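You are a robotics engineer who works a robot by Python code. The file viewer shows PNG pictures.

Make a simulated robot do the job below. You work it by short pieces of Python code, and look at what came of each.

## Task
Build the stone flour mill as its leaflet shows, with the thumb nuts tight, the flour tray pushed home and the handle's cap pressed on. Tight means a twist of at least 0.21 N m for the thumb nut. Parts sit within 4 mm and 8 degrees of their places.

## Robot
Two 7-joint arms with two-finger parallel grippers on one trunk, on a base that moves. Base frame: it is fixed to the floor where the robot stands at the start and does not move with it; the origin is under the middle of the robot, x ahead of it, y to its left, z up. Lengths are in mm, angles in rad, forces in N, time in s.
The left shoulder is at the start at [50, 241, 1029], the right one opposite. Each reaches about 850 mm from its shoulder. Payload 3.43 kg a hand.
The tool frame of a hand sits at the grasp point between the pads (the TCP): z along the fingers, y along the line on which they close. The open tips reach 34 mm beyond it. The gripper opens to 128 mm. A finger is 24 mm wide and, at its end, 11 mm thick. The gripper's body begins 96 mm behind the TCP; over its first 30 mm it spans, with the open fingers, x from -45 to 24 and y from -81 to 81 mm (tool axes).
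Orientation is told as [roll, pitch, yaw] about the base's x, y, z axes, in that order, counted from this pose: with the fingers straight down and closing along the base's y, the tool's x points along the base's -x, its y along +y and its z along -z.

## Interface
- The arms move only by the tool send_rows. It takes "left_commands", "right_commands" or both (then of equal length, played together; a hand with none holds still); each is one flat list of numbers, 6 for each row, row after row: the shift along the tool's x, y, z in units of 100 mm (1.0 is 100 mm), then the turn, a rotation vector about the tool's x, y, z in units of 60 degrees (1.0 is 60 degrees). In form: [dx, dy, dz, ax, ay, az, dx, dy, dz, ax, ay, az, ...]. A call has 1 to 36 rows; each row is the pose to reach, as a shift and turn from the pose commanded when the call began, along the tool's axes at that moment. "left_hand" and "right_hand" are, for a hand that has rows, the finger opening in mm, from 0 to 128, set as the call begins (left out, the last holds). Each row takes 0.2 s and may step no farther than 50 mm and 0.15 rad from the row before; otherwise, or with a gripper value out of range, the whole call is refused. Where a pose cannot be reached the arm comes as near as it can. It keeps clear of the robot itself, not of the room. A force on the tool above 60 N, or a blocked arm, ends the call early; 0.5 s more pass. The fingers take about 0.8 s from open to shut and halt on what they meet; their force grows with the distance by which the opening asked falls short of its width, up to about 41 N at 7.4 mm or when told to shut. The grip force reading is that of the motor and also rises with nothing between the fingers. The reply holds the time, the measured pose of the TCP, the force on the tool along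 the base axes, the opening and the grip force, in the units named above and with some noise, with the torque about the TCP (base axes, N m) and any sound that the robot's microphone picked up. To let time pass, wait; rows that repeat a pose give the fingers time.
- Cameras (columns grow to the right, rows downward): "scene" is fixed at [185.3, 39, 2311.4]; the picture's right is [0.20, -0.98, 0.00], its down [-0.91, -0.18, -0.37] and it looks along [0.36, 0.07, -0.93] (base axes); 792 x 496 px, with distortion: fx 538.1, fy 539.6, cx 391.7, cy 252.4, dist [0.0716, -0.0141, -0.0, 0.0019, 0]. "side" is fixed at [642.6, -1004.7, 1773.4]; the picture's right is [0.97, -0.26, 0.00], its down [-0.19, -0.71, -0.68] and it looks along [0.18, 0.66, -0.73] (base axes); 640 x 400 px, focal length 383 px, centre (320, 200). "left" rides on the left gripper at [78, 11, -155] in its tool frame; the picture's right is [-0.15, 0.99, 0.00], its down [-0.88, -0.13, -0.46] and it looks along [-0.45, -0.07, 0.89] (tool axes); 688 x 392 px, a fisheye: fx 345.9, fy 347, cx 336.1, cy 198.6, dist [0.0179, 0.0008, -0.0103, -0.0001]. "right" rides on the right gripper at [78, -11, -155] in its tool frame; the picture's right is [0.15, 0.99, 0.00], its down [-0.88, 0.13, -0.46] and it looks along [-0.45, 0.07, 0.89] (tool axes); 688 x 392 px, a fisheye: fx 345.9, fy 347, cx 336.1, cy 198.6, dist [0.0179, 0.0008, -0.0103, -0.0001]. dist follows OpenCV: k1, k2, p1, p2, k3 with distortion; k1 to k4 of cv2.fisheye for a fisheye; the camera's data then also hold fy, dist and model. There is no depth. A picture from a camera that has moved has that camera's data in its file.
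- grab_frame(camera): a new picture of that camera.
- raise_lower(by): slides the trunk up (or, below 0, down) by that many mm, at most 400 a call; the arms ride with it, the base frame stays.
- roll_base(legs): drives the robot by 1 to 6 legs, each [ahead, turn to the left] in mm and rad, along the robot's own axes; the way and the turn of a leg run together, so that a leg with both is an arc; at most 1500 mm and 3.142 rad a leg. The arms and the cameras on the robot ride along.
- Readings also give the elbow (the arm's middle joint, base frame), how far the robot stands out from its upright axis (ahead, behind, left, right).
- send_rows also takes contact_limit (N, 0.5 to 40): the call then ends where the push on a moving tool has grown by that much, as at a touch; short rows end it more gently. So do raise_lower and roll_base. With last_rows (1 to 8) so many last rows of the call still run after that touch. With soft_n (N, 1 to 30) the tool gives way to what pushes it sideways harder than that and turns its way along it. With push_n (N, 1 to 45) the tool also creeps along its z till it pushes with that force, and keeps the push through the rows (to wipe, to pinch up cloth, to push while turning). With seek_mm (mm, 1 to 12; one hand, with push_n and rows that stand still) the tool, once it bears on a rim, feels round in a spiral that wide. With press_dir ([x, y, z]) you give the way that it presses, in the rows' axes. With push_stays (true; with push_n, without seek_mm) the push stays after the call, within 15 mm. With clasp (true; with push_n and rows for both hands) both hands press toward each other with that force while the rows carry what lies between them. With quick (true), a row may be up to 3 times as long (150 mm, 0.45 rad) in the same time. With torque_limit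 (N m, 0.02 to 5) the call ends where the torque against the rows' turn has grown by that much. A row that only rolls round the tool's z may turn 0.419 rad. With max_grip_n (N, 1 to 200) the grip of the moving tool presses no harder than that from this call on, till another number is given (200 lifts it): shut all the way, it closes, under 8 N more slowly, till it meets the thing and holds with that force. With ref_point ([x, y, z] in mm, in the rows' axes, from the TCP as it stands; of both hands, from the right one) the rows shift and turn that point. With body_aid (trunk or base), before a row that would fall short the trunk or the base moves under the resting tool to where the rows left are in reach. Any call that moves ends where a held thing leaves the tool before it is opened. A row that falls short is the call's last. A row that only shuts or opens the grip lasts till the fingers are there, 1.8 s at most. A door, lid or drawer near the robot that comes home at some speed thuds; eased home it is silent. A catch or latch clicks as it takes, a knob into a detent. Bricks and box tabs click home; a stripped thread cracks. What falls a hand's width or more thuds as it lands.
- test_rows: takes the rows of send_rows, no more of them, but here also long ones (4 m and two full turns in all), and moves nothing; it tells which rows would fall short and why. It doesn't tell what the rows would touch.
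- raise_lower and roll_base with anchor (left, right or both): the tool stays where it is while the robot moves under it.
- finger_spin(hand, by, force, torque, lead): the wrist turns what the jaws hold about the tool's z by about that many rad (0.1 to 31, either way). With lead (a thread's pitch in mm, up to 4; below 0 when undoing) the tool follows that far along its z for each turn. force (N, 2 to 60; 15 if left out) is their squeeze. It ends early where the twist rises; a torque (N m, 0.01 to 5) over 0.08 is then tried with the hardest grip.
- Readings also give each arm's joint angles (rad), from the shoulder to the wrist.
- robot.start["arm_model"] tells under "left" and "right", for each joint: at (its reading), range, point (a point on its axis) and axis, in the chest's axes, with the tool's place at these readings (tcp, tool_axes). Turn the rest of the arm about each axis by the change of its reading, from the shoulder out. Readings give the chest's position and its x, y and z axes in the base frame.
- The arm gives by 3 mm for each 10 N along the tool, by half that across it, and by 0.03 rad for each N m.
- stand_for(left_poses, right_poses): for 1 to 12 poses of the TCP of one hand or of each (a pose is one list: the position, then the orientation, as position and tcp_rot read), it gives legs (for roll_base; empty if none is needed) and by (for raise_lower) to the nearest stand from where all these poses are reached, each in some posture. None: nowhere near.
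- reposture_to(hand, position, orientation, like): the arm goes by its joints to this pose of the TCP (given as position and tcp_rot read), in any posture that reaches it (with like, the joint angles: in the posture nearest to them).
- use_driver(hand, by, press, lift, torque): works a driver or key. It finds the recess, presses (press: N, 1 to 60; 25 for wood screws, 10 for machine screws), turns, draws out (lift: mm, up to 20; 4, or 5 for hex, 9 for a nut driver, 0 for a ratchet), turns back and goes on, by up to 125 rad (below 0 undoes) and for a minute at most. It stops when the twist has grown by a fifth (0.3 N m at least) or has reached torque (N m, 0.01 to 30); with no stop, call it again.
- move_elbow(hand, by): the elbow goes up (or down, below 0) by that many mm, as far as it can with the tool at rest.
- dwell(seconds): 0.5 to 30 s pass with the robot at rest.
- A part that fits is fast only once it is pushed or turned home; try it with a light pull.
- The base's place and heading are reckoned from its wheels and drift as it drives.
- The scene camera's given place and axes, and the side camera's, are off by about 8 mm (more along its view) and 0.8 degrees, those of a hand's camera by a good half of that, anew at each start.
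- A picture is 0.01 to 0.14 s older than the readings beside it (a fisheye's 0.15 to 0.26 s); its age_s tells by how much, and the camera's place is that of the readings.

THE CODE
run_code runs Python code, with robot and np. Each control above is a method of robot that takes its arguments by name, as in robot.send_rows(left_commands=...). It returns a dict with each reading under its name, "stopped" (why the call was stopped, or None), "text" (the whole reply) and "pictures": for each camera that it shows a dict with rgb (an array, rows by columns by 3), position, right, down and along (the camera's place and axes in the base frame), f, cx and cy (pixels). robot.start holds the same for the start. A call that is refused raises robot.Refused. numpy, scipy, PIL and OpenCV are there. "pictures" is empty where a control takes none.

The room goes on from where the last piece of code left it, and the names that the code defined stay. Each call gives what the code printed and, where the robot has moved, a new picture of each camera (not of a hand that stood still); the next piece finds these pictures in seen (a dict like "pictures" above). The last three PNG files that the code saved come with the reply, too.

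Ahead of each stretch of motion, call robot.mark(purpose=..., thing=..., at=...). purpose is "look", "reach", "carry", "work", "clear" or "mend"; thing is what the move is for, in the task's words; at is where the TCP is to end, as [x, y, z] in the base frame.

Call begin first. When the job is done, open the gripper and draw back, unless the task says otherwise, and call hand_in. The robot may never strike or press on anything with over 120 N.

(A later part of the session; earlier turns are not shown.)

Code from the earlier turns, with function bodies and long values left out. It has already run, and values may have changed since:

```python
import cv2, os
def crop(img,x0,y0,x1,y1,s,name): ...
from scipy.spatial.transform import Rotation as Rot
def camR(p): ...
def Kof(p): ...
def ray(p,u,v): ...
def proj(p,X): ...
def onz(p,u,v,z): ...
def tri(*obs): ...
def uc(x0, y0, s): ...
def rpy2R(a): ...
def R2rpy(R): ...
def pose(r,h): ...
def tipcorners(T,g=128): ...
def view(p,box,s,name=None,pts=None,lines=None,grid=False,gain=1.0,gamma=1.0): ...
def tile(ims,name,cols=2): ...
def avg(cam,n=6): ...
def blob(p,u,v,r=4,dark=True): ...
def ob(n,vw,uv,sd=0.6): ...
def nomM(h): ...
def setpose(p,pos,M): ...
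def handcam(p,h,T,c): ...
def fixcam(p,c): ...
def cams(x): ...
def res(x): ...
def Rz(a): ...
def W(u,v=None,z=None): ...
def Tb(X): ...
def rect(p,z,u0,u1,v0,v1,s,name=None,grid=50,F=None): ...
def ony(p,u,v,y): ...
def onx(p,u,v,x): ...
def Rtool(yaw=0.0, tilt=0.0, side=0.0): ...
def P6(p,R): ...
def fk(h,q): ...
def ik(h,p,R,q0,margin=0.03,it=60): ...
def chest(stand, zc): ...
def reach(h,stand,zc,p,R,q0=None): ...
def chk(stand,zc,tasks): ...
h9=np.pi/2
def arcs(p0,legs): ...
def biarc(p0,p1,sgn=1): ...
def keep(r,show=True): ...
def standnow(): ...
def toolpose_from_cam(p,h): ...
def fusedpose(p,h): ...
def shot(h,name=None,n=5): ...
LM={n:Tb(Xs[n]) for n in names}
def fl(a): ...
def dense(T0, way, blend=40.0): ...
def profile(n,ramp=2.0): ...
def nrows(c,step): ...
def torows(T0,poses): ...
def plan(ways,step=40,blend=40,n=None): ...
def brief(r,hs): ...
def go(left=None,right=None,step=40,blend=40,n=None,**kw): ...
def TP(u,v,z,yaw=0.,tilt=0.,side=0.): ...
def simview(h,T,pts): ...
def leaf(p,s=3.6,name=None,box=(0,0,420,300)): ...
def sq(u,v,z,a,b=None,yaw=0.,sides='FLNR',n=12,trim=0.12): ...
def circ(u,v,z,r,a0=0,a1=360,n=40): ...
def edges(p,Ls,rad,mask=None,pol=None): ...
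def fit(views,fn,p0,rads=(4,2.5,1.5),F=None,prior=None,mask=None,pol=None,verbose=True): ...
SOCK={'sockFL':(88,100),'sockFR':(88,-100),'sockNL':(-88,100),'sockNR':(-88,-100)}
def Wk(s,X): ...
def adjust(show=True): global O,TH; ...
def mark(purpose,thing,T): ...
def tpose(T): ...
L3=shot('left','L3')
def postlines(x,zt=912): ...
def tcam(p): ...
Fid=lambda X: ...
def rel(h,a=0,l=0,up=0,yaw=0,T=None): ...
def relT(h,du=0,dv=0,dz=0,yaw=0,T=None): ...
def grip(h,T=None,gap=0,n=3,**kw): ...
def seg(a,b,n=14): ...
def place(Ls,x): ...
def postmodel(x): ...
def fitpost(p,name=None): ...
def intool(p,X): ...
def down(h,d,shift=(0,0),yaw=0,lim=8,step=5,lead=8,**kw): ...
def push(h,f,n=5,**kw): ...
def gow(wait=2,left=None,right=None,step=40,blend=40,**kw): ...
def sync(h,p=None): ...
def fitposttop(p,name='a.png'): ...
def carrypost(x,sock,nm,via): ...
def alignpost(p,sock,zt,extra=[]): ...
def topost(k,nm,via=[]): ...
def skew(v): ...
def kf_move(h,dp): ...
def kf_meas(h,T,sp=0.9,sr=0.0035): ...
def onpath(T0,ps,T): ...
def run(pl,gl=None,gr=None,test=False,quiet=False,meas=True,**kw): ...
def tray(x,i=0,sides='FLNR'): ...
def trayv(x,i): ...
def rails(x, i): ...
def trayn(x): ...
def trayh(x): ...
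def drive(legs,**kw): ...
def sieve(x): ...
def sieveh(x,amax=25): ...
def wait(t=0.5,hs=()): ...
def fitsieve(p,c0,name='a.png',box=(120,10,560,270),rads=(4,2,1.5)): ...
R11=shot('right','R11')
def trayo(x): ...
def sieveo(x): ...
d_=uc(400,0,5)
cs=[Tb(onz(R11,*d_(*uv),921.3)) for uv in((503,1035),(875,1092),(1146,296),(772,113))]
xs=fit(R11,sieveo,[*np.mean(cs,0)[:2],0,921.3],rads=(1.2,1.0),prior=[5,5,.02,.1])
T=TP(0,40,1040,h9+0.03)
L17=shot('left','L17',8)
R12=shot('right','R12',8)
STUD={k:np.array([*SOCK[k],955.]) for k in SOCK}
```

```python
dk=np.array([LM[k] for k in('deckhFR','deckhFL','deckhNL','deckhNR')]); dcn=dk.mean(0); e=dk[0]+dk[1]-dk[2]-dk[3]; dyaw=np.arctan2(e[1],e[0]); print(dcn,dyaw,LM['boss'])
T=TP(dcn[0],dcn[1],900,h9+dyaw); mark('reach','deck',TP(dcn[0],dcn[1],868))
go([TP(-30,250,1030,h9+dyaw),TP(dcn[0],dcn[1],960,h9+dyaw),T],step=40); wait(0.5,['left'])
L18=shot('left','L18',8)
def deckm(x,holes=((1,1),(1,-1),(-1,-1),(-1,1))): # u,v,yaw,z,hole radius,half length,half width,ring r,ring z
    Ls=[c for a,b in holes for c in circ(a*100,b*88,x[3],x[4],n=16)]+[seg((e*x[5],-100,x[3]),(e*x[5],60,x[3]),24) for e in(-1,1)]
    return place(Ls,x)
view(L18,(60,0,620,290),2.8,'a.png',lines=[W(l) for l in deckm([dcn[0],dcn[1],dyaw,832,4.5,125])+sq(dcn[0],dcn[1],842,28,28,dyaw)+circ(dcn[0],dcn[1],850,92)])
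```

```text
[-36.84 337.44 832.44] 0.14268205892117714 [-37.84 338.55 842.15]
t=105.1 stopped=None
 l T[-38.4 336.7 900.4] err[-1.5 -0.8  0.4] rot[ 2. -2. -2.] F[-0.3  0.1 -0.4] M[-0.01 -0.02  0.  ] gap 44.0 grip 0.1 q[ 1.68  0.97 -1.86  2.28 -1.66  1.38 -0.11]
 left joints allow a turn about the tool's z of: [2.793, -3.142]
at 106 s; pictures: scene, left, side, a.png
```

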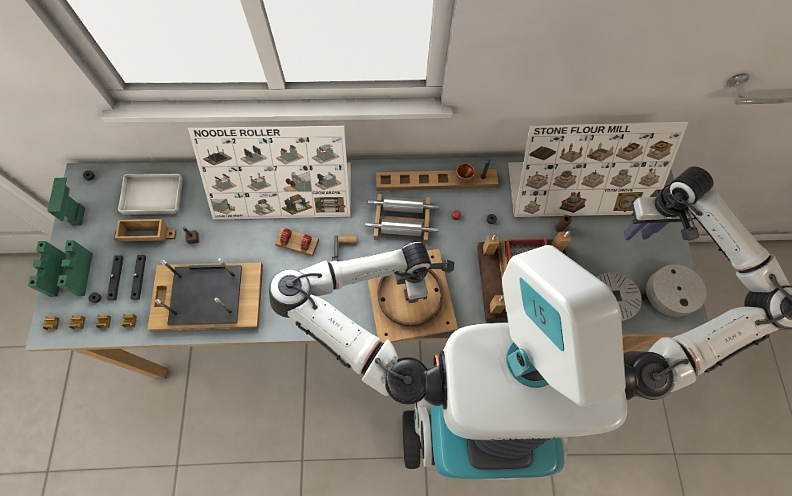

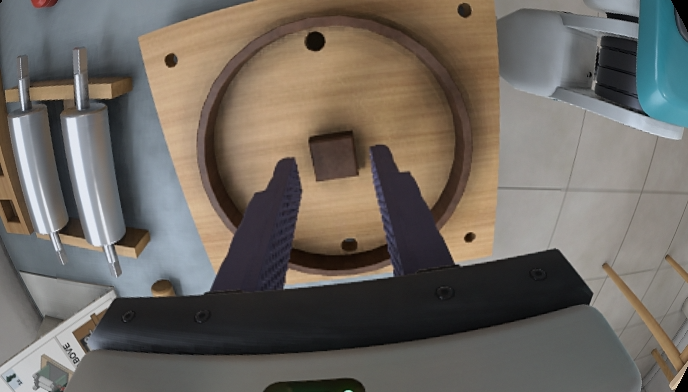

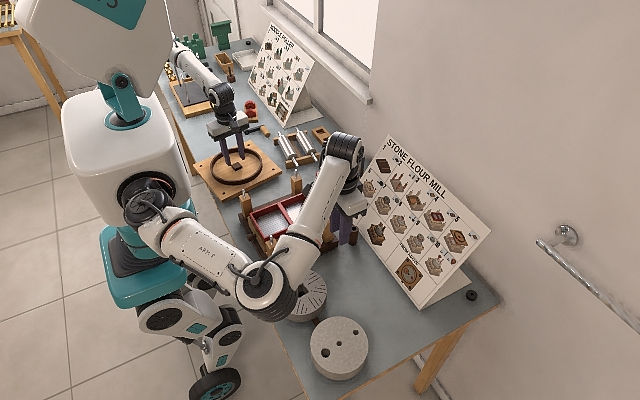

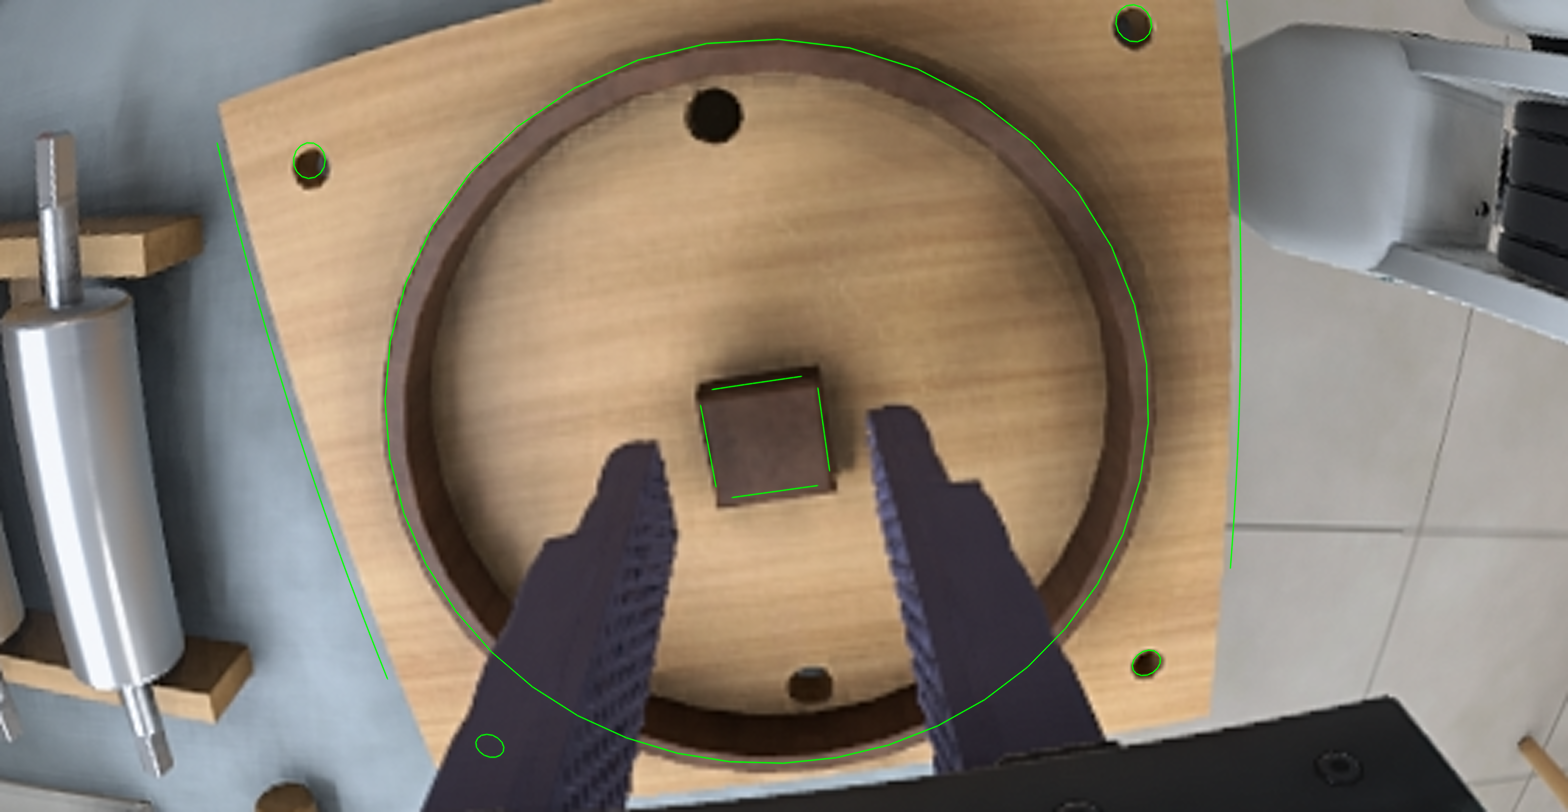

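```python
H3=((1,-1),(-1,-1),(-1,1))
xd=fit(L18,lambda x:deckm(x,H3),[dcn[0],dcn[1]+1,dyaw,832,5,122],rads=(3,2,1.2),prior=[5,5,.03,3,1,5])
xo=fit(L18,lambda x:sq(x[0],x[1],x[4],x[3],x[3],x[2],'FLN'),[xd[0],xd[1],dyaw,30,842],rads=(3,2,1.2),prior=[0.3,0.3,.01,3,3])
xg=fit(L18,lambda x:circ(x[0],x[1],x[3],x[2],-10,40,14)+circ(x[0],x[1],x[3],x[2],150,370,50)+circ(x[0],x[1],x[3],x[2]-x[4],200,360,40),[xd[0],xd[1],93,850,6],rads=(3,2,1.2),prior=[0.1,0.1,5,5,2])
view(L18,(100,0,540,290),3.5,'a.png',lines=[W(l) for l in deckm(xd,H3)+sq(xo[0],xo[1],xo[4],xo[3],xo[3],xo[2])+circ(xg[0],xg[1],xg[3],xg[2],n=90)+circ(xg[0],xg[1],xg[3],xg[2]-xg[4],n=90)])
print(intool(L18,[xd[0],xd[1],xd[3]]),xd[2]+h9-tpose(L18['T'])[5])
```

```text
fit [-37.343, 339.169, 0.148, 831.449, 4.809, 122.241] med 0.15 px, used 93/96
fit [-36.661, 339.204, 0.144, 28.152, 843.587] med 0.19 px, used 36/36
fit [-37.228, 339.169, 92.401, 852.235, 5.698] med 0.28 px, used 86/104
[  2.37  -0.99 -68.98] 0.006948452297002472
at 106 s; pictures: a.png
```

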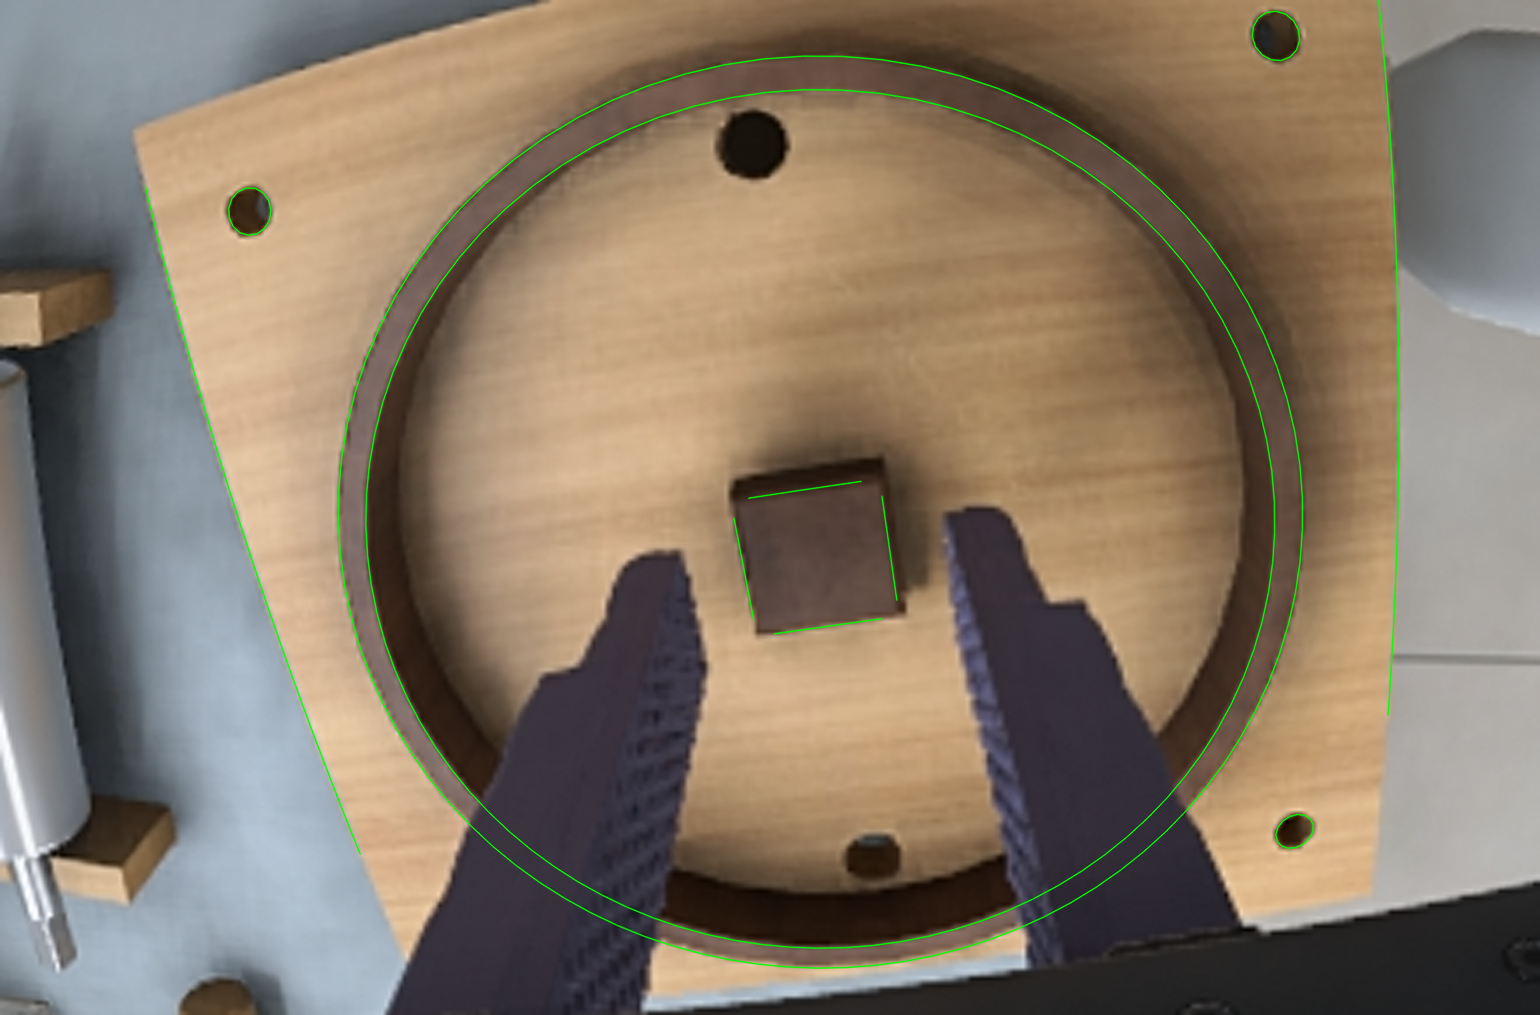

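```python
T=rel('left',2.3,-1.2,-33.3,0.004)
go([T],step=14); r=grip('left',n=4)
L19=shot('left','L19')
def deckh(y,H=((-1,1),(-1,-1))): # a,l,up,yaw,tilts
    R=Rot.from_rotvec([y[4],y[5],y[3]]).as_matrix()
    Ls=[c for a,b in H for c in circ(a*88,b*100,0,4.8,n=16)]+[seg((-85,e*122.2,0),(35,e*122.2,0),24) for e in(-1,1)]+circ(0,0,20.5,86.7,90,270,50)+circ(-77.5,0,0,6,n=16)
    return [l@R.T+y[:3] for l in Ls]
yd=fit(tcam(L19),lambda y:deckh(y),[0,0,-35.7,0,0,0],F=Fid,rads=(3,2,1.2),prior=[5,5,3,.03,.02,.02])
view(tcam(L19),(80,0,580,290),3.1,'a.png',lines=[Fid(l) for l in deckh(yd)])
```

```text
t=106.8 stopped=None
 l T[-37.2 338.9 868.8] err[-0.8 -0.8  1.8] rot[ 1. -2.  1.] F[-0.3  0.1  3.9] M[-0.05  0.11 -0.03] gap 44.0 grip 0.0 q[ 1.6   0.96 -1.9   2.25 -1.75  1.33 -0.11]
 left joints allow a turn about the tool's z of: [2.793, -3.142]
t=108.2 stopped=None
 l T[-37.5 338.7 868.9] err[-1.2 -1.   1.9] rot[-3.  2.  1.] F[-1.6 -0.   3.2] M[ 0.03 -0.04  0.05] gap 29.8 grip 40.8 q[ 1.6   0.96 -1.9   2.25 -1.75  1.33 -0.11]
 left joints allow a turn about the tool's z of: [2.793, -3.142]
fit [0.496, -0.289, -36.491, -0.001, 0.001, 0.001] med 0.14 px, used 121/146
at 108 s; pictures: scene, left, side, a.png
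```

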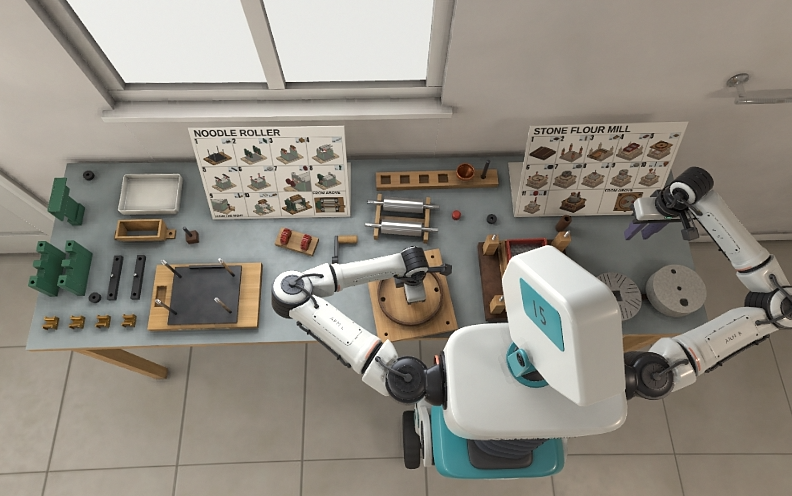

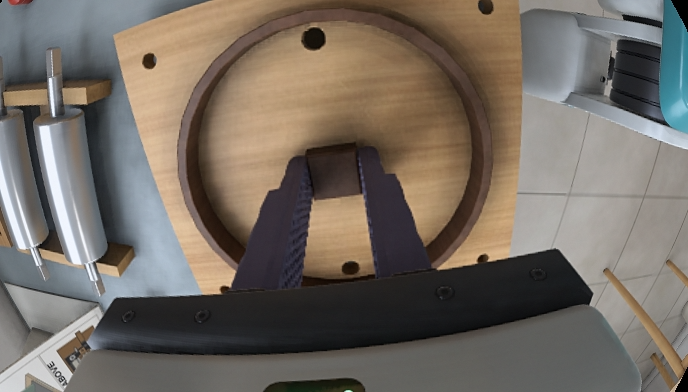

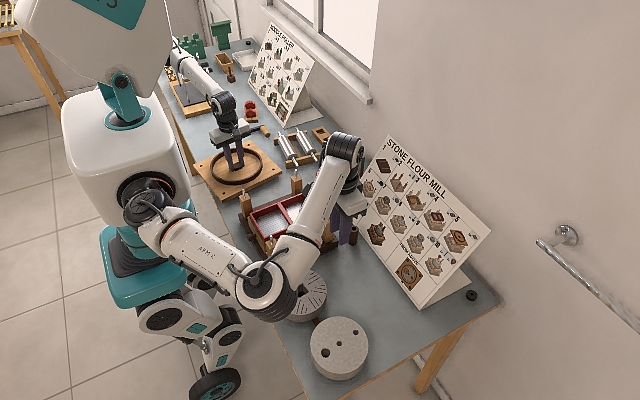

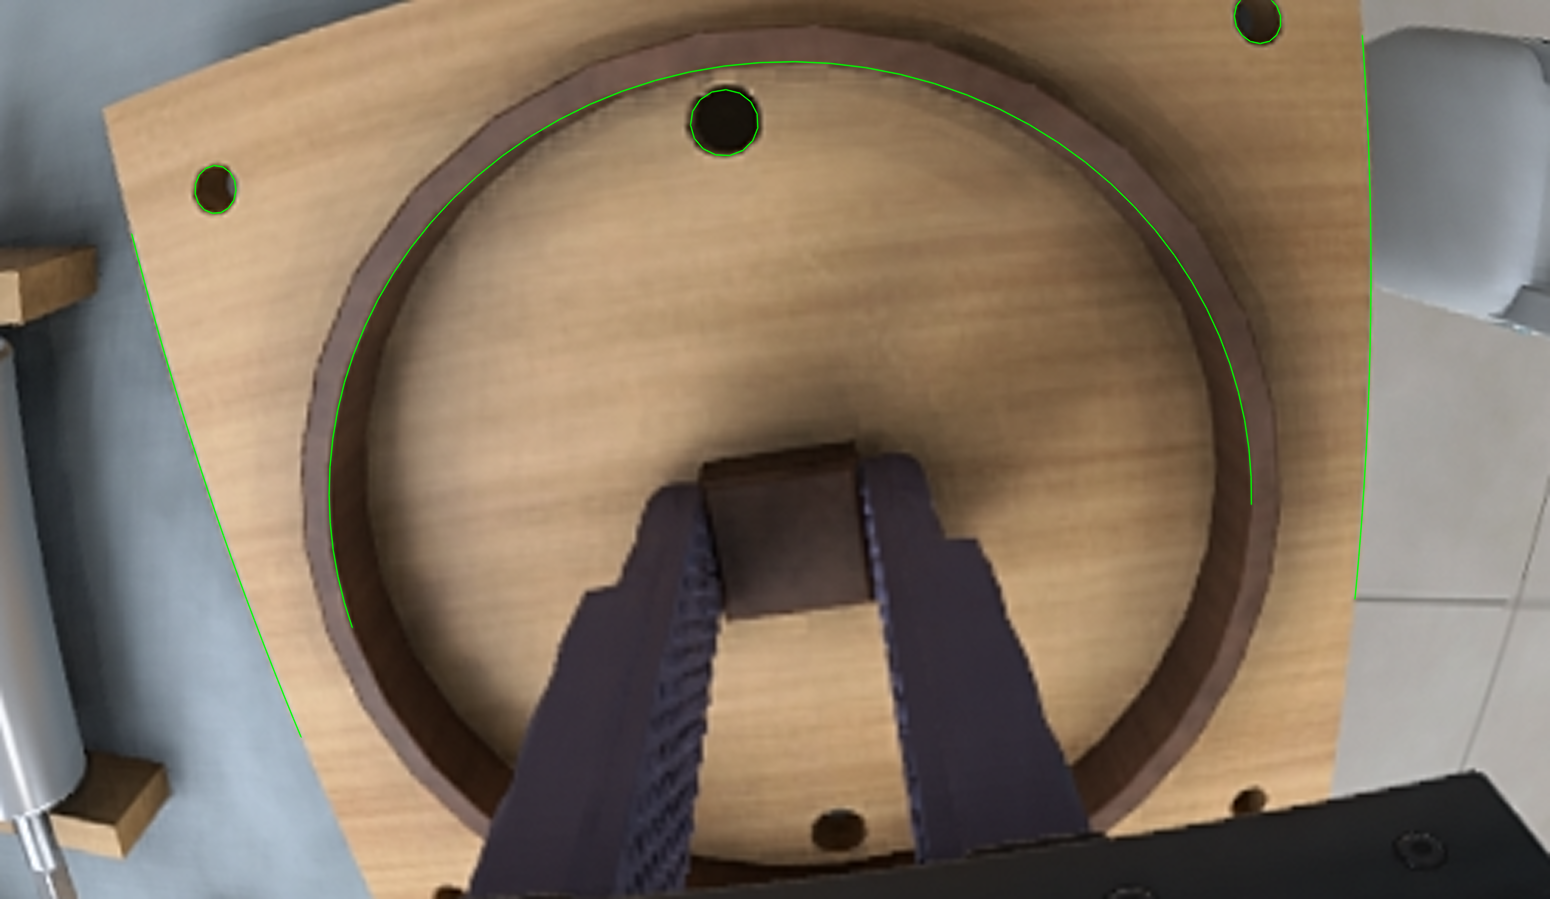

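```python
pre=TP(-0.4,0.3,1019,0); mark('carry','deck',pre)
w=[relT('left',dz=70),TP(0,270,1035,1.0),TP(-0.4,0.3,1040,0),pre]
go(w,test=True); go(w,step=32,blend=45); wait(0.5)
L20=shot('left','L20',8); R13=shot('right','R13',8)
yd=fit(tcam(L20),lambda y:deckh(y),yd,F=Fid,rads=(3,2,1.2),prior=[5,5,3,.03,.03,.03]); print(tpose(L20['T'])*[1,1,1,1e3,1e3,1e3],tpose(L20['Tc'])*[1,1,1,1e3,1e3,1e3])
view(tcam(L20),(80,0,580,290),3.1,'a.png',lines=[Fid(l) for l in deckh(yd)]); view(R13,(380,0,688,280),5,'b.png')
```

```text
17 rows: every row is in reach
t=112.8 stopped=None
 l T[  -0.8   -0.  1017.8] err[-0.4 -0.3 -1.2] rot[ 3. -4.  1.] F[-0.1  0.1 -5.4] M[ 0.   -0.02 -0.01] gap 29.8 grip 40.9 q[ 1.78 -0.16 -1.55  1.38 -1.37  1.59 -1.59]
 left joints allow a turn about the tool's z of: [1.396, -4.712]
fit [0.499, 0.078, -36.605, -0.001, -0.003, -0.002] med 0.16 px, used 119/146
[  -0.95    1.01 1018.32    1.25   -3.48    1.39] [  -0.88    2.1  1018.54   -0.5    -2.96    1.68]
at 113 s; pictures: scene, left, side, a.png, b.png
```

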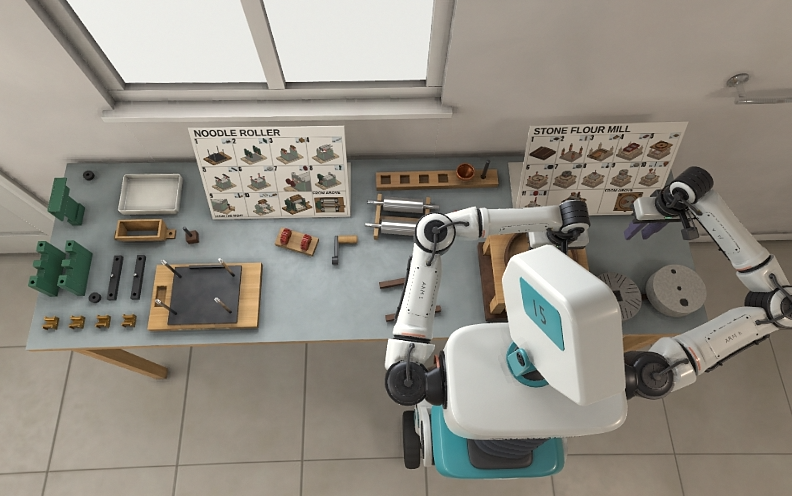

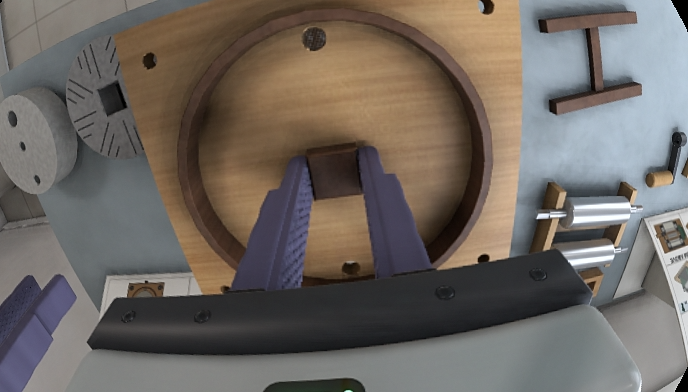

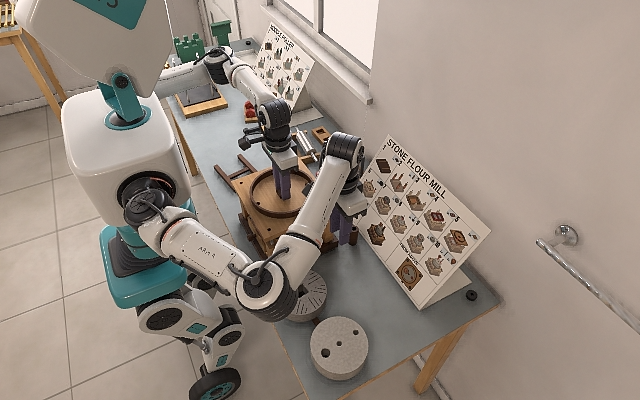

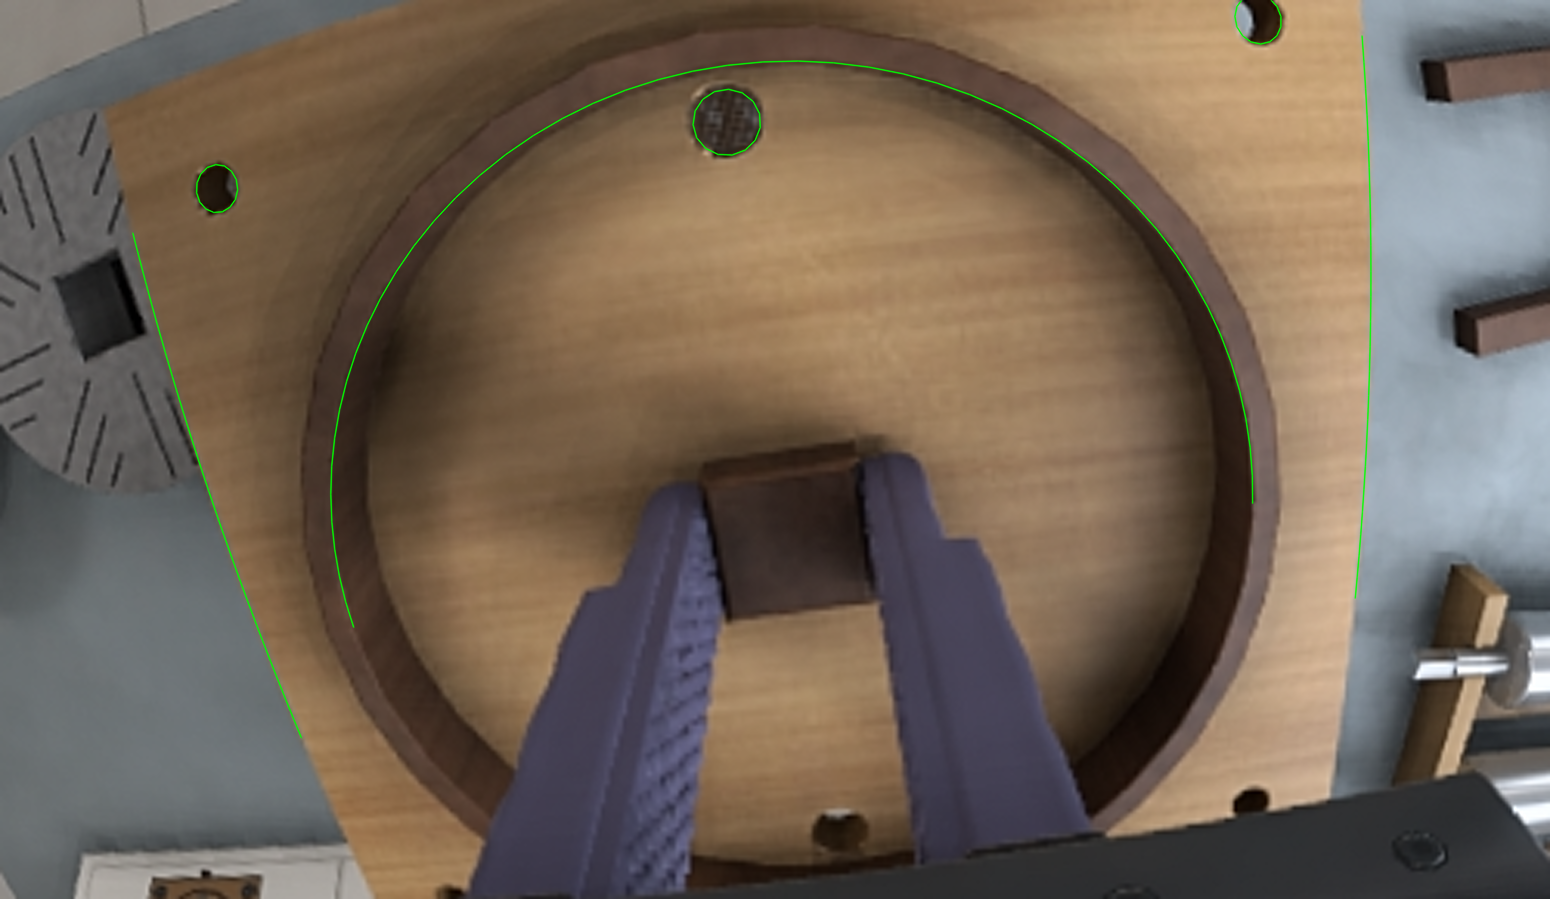

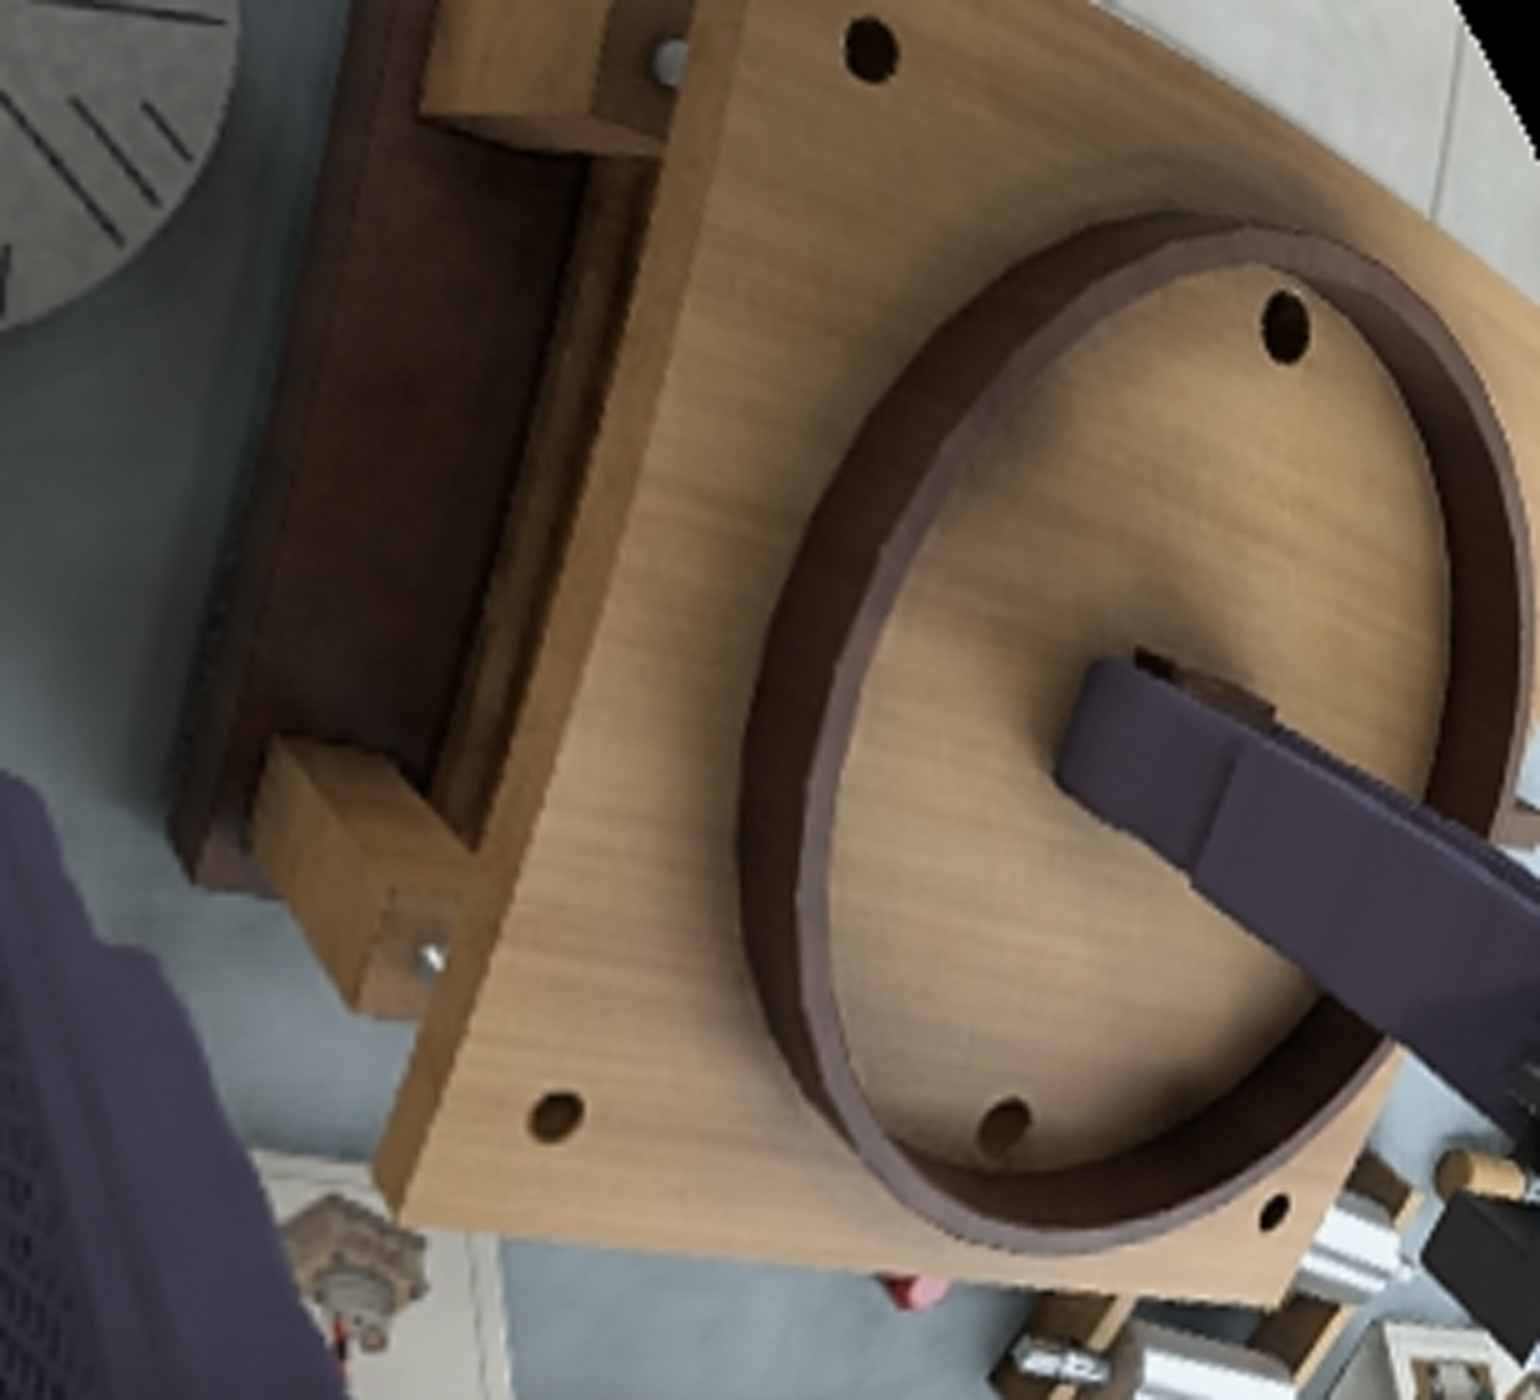

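```python
R13s=dict(R12); R13s['rgb']=R13['rgb']; R13s.pop('_g',None)
def holes(x): return [c+[0,0,0] for c in place([c for a,b in((-88,-100),(88,-100),(88,100)) for c in circ(a,b,x[3],4.8,n=16)]+circ(-77.5,0,x[3],6.2,n=16)+circ(77.5,0,x[3],6.2,n=16),x)]
xh=fit(R13s,holes,[0,0,0,982],rads=(4,2,1.2),prior=[5,5,.03,5])
def studs(x): 
    Ls=[]
    for a,b in((-88,-100),(88,-100),(88,100),(-88,100)):
        c=Tb(R12['position']); an=np.degrees(np.arctan2(b-c[1],a-c[0])); Ls+=circ(a,b,x[3],x[4],an-90,an+90,12)
    return place(Ls,x)
xs=fit(R12,studs,[1,0,0,955,3.8],rads=(3,2,1.2),prior=[5,5,.03,5,1])
def ptops(x): return place(sq(-88,-100,x[3],28,sides='FL')+sq(88,-100,x[3],28,sides='LNR')+sq(88,100,x[3],28,sides='LNR')+sq(-88,100,x[3],28,sides='FR'),x)
xq=fit(R12,ptops,[1,0,0,920.5],rads=(3,2,1.2),prior=[5,5,.03,5])
ims=[]
for k in STUD:
    q=proj(R12,W(STUD[k]))[0]; ims.append(view(R12,(q[0]-25,q[1]-20,q[0]+15,q[1]+20),9,lines=[W(l) for l in studs(xs)+ptops(xq)]))
for a,b in((-88,-100),(88,-100),(88,100),(-77.5,0)):
    q=proj(R13s,W(a,b,xh[3]))[0]; ims.append(view(R13s,(q[0]-20,q[1]-20,q[0]+20,q[1]+20),9,lines=[W(l) for l in holes(xh)]))
tile(ims,'a.png',4)
```

```text
fit [-0.463, 1.635, 0.0, 983.589] med 0.19 px, used 80/80
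fit [1.798, 1.117, -0.0, 955.399, 2.948] med 0.28 px, used 47/48
fit [1.982, 2.286, -0.003, 920.592] med 0.15 px, used 90/120
at 113 s; pictures: a.png
```

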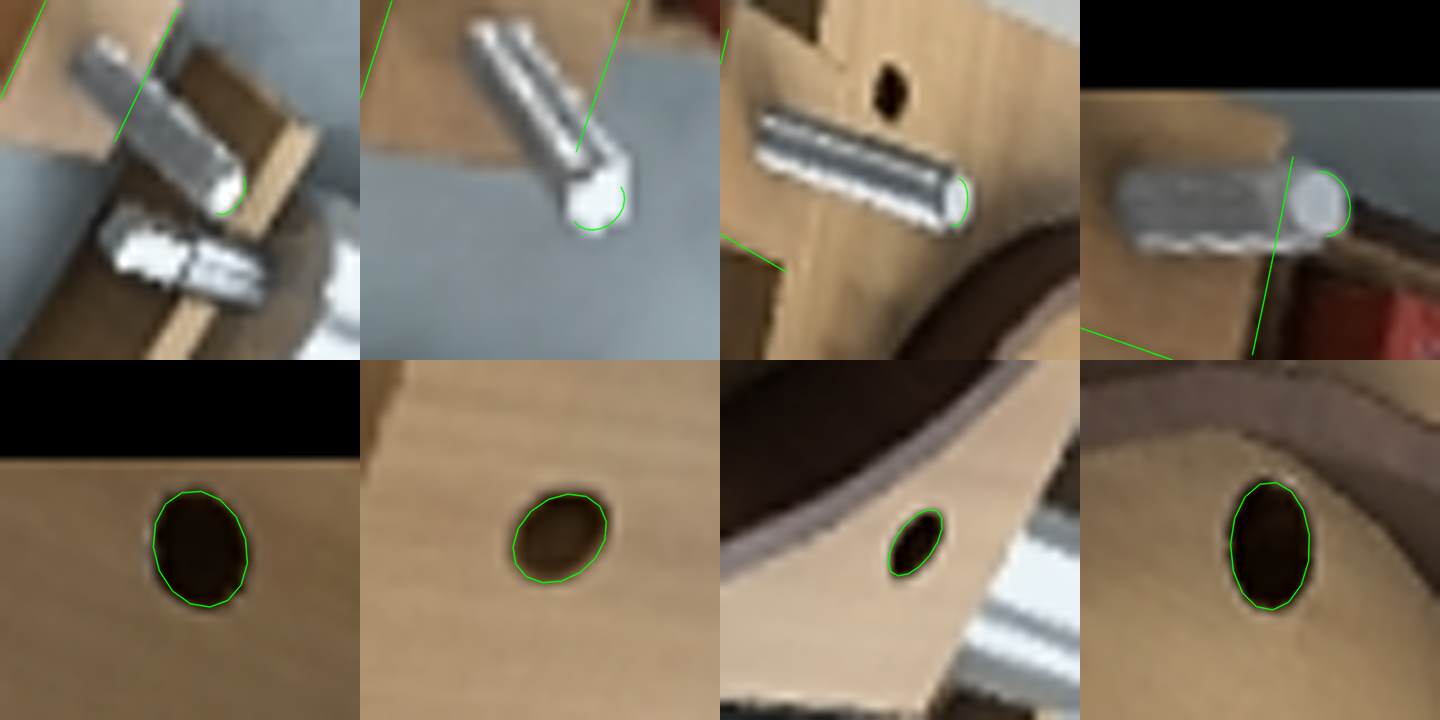

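```python
def shiftof(a,b,box):
    x0,y0,x1,y1=box; f=lambda p:cv2.GaussianBlur(np.log(p['rgb'][y0:y1,x0:x1].astype(np.float32).mean(2)+10),(0,0),0.8)
    wm=np.eye(2,3,dtype=np.float32); cc,wm=cv2.findTransformECC(f(a),f(b),wm,cv2.MOTION_TRANSLATION,(3,100,1e-6)); return wm[:,2],round(cc,3)
for box in((300,10,420,66),(150,5,260,66),(410,135,455,200),(440,0,495,35),(200,195,250,250)): print(shiftof(R12,R13,box))
```

```text
(array([-0.01, -0.51], dtype=float32), 0.971)
(array([-0.18, -0.23], dtype=float32), 0.846)
(array([-0.07, -0.61], dtype=float32), 0.987)
(array([-0.01, -1.02], dtype=float32), 0.938)
(array([-0.06, -0.1 ], dtype=float32), 0.982)
at 113 s; pictures: none, as the robot has not moved
```

```python
mark('carry','deck',TP(0.7,1,970))
r=down('left',54,(1.6,-0.1),yaw=-0.001,lim=7,lead=5)
```

```text
t=116.4 stopped=stopped in row 13 (left hand): the force on the tool changed by as much as was asked; the commanded pose now lies on the row's line, as far along as the tool got
 l T[  0.5  -0.4 971.5] err[-0.7 -0.6  0. ] rot[1. 1. 3.] F[ 0.4  0.2 -5.4] M[-0.01  0.01 -0.01] gap 29.8 grip 41.2 q[ 1.71 -0.17 -1.63  1.39 -1.42  1.51 -1.59]
 left joints allow a turn about the tool's z of: [1.396, -4.712] | stopped in row 13 (left hand): the force on the tool changed by as much as was asked; the commanded pose now lies on the row's line, as far along as the tool got
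at 116 s; pictures: scene, left, side
```

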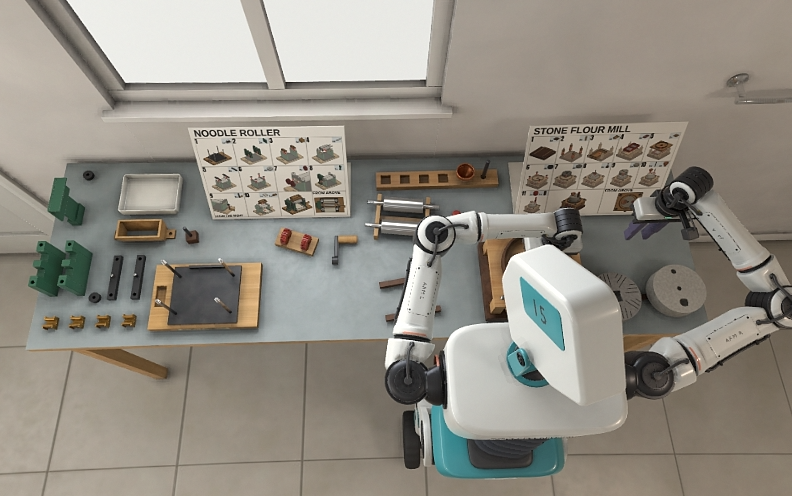

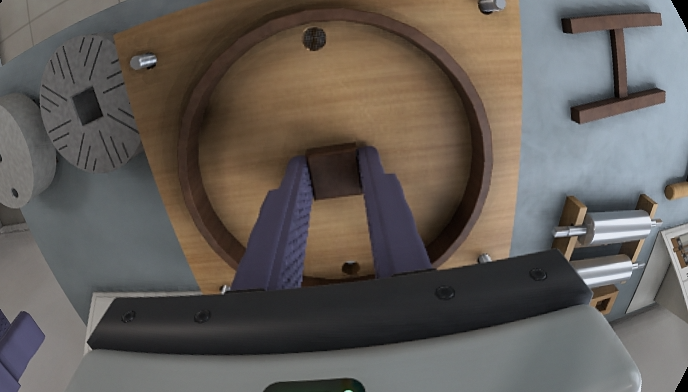

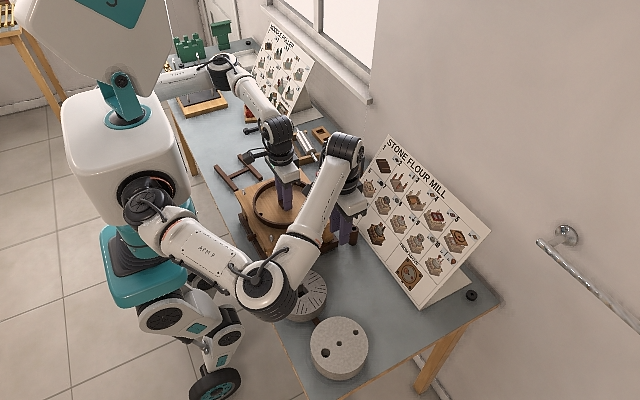

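```python
mark('clear','deck',TP(30,460,1080))
a=relT('left',dz=-1.5)
pl=plan({'left':[relT('left',dz=85),TP(30,460,1080,0)]},step=42); run({'left':[a,a,a]+pl['left']},gl=46)
n1=LM['nut1']; T=TP(n1[0],n1[1],880,-np.pi/4); mark('reach','first thumb nut',TP(n1[0],n1[1],836))
w=[TP(n1[0],n1[1],1050,-np.pi/4),T]; go(right=w,test=True); go(right=w,gr=46,step=40); wait(0.5,['right'])
R14=shot('right','R14',8)
view(R14,(260,60,420,220),8,'a.png',lines=[W(l) for l in circ(n1[0],n1[1],811.5,14)],gamma=0.7)
view(L3,(455,165,495,235),14,'b.png')
```

```text
t=120.3 stopped=None
 l T[  29.9  460.2 1078.7] err[-0.1  0.2 -1.3] rot[-1.  1.  2.] F[ 0.2 -0.6 -0.1] M[ 0.01  0.02 -0.01] gap 45.8 grip 0.2 q[ 1.83  1.16 -1.44  1.9  -1.35  1.88 -2.35]
 left joints allow a turn about the tool's z of: [0.524, -5.411]
15 rows: every row is in reach
t=123.8 stopped=None
 r T[202.   76.2 878.5] err[ 2.3  2.8 -1.5] rot[-4. -1.  1.] F[-0.1  0.  -0.8] M[-0.03  0.02  0.03] gap 46.5 grip 0.0 q[ 1.47  0.11 -1.64  0.92 -1.6   1.46 -1.55]
 right joints allow a turn about the tool's z of: [4.538, -1.396]
at 124 s; pictures: scene, right, left, side, a.png, b.png
```

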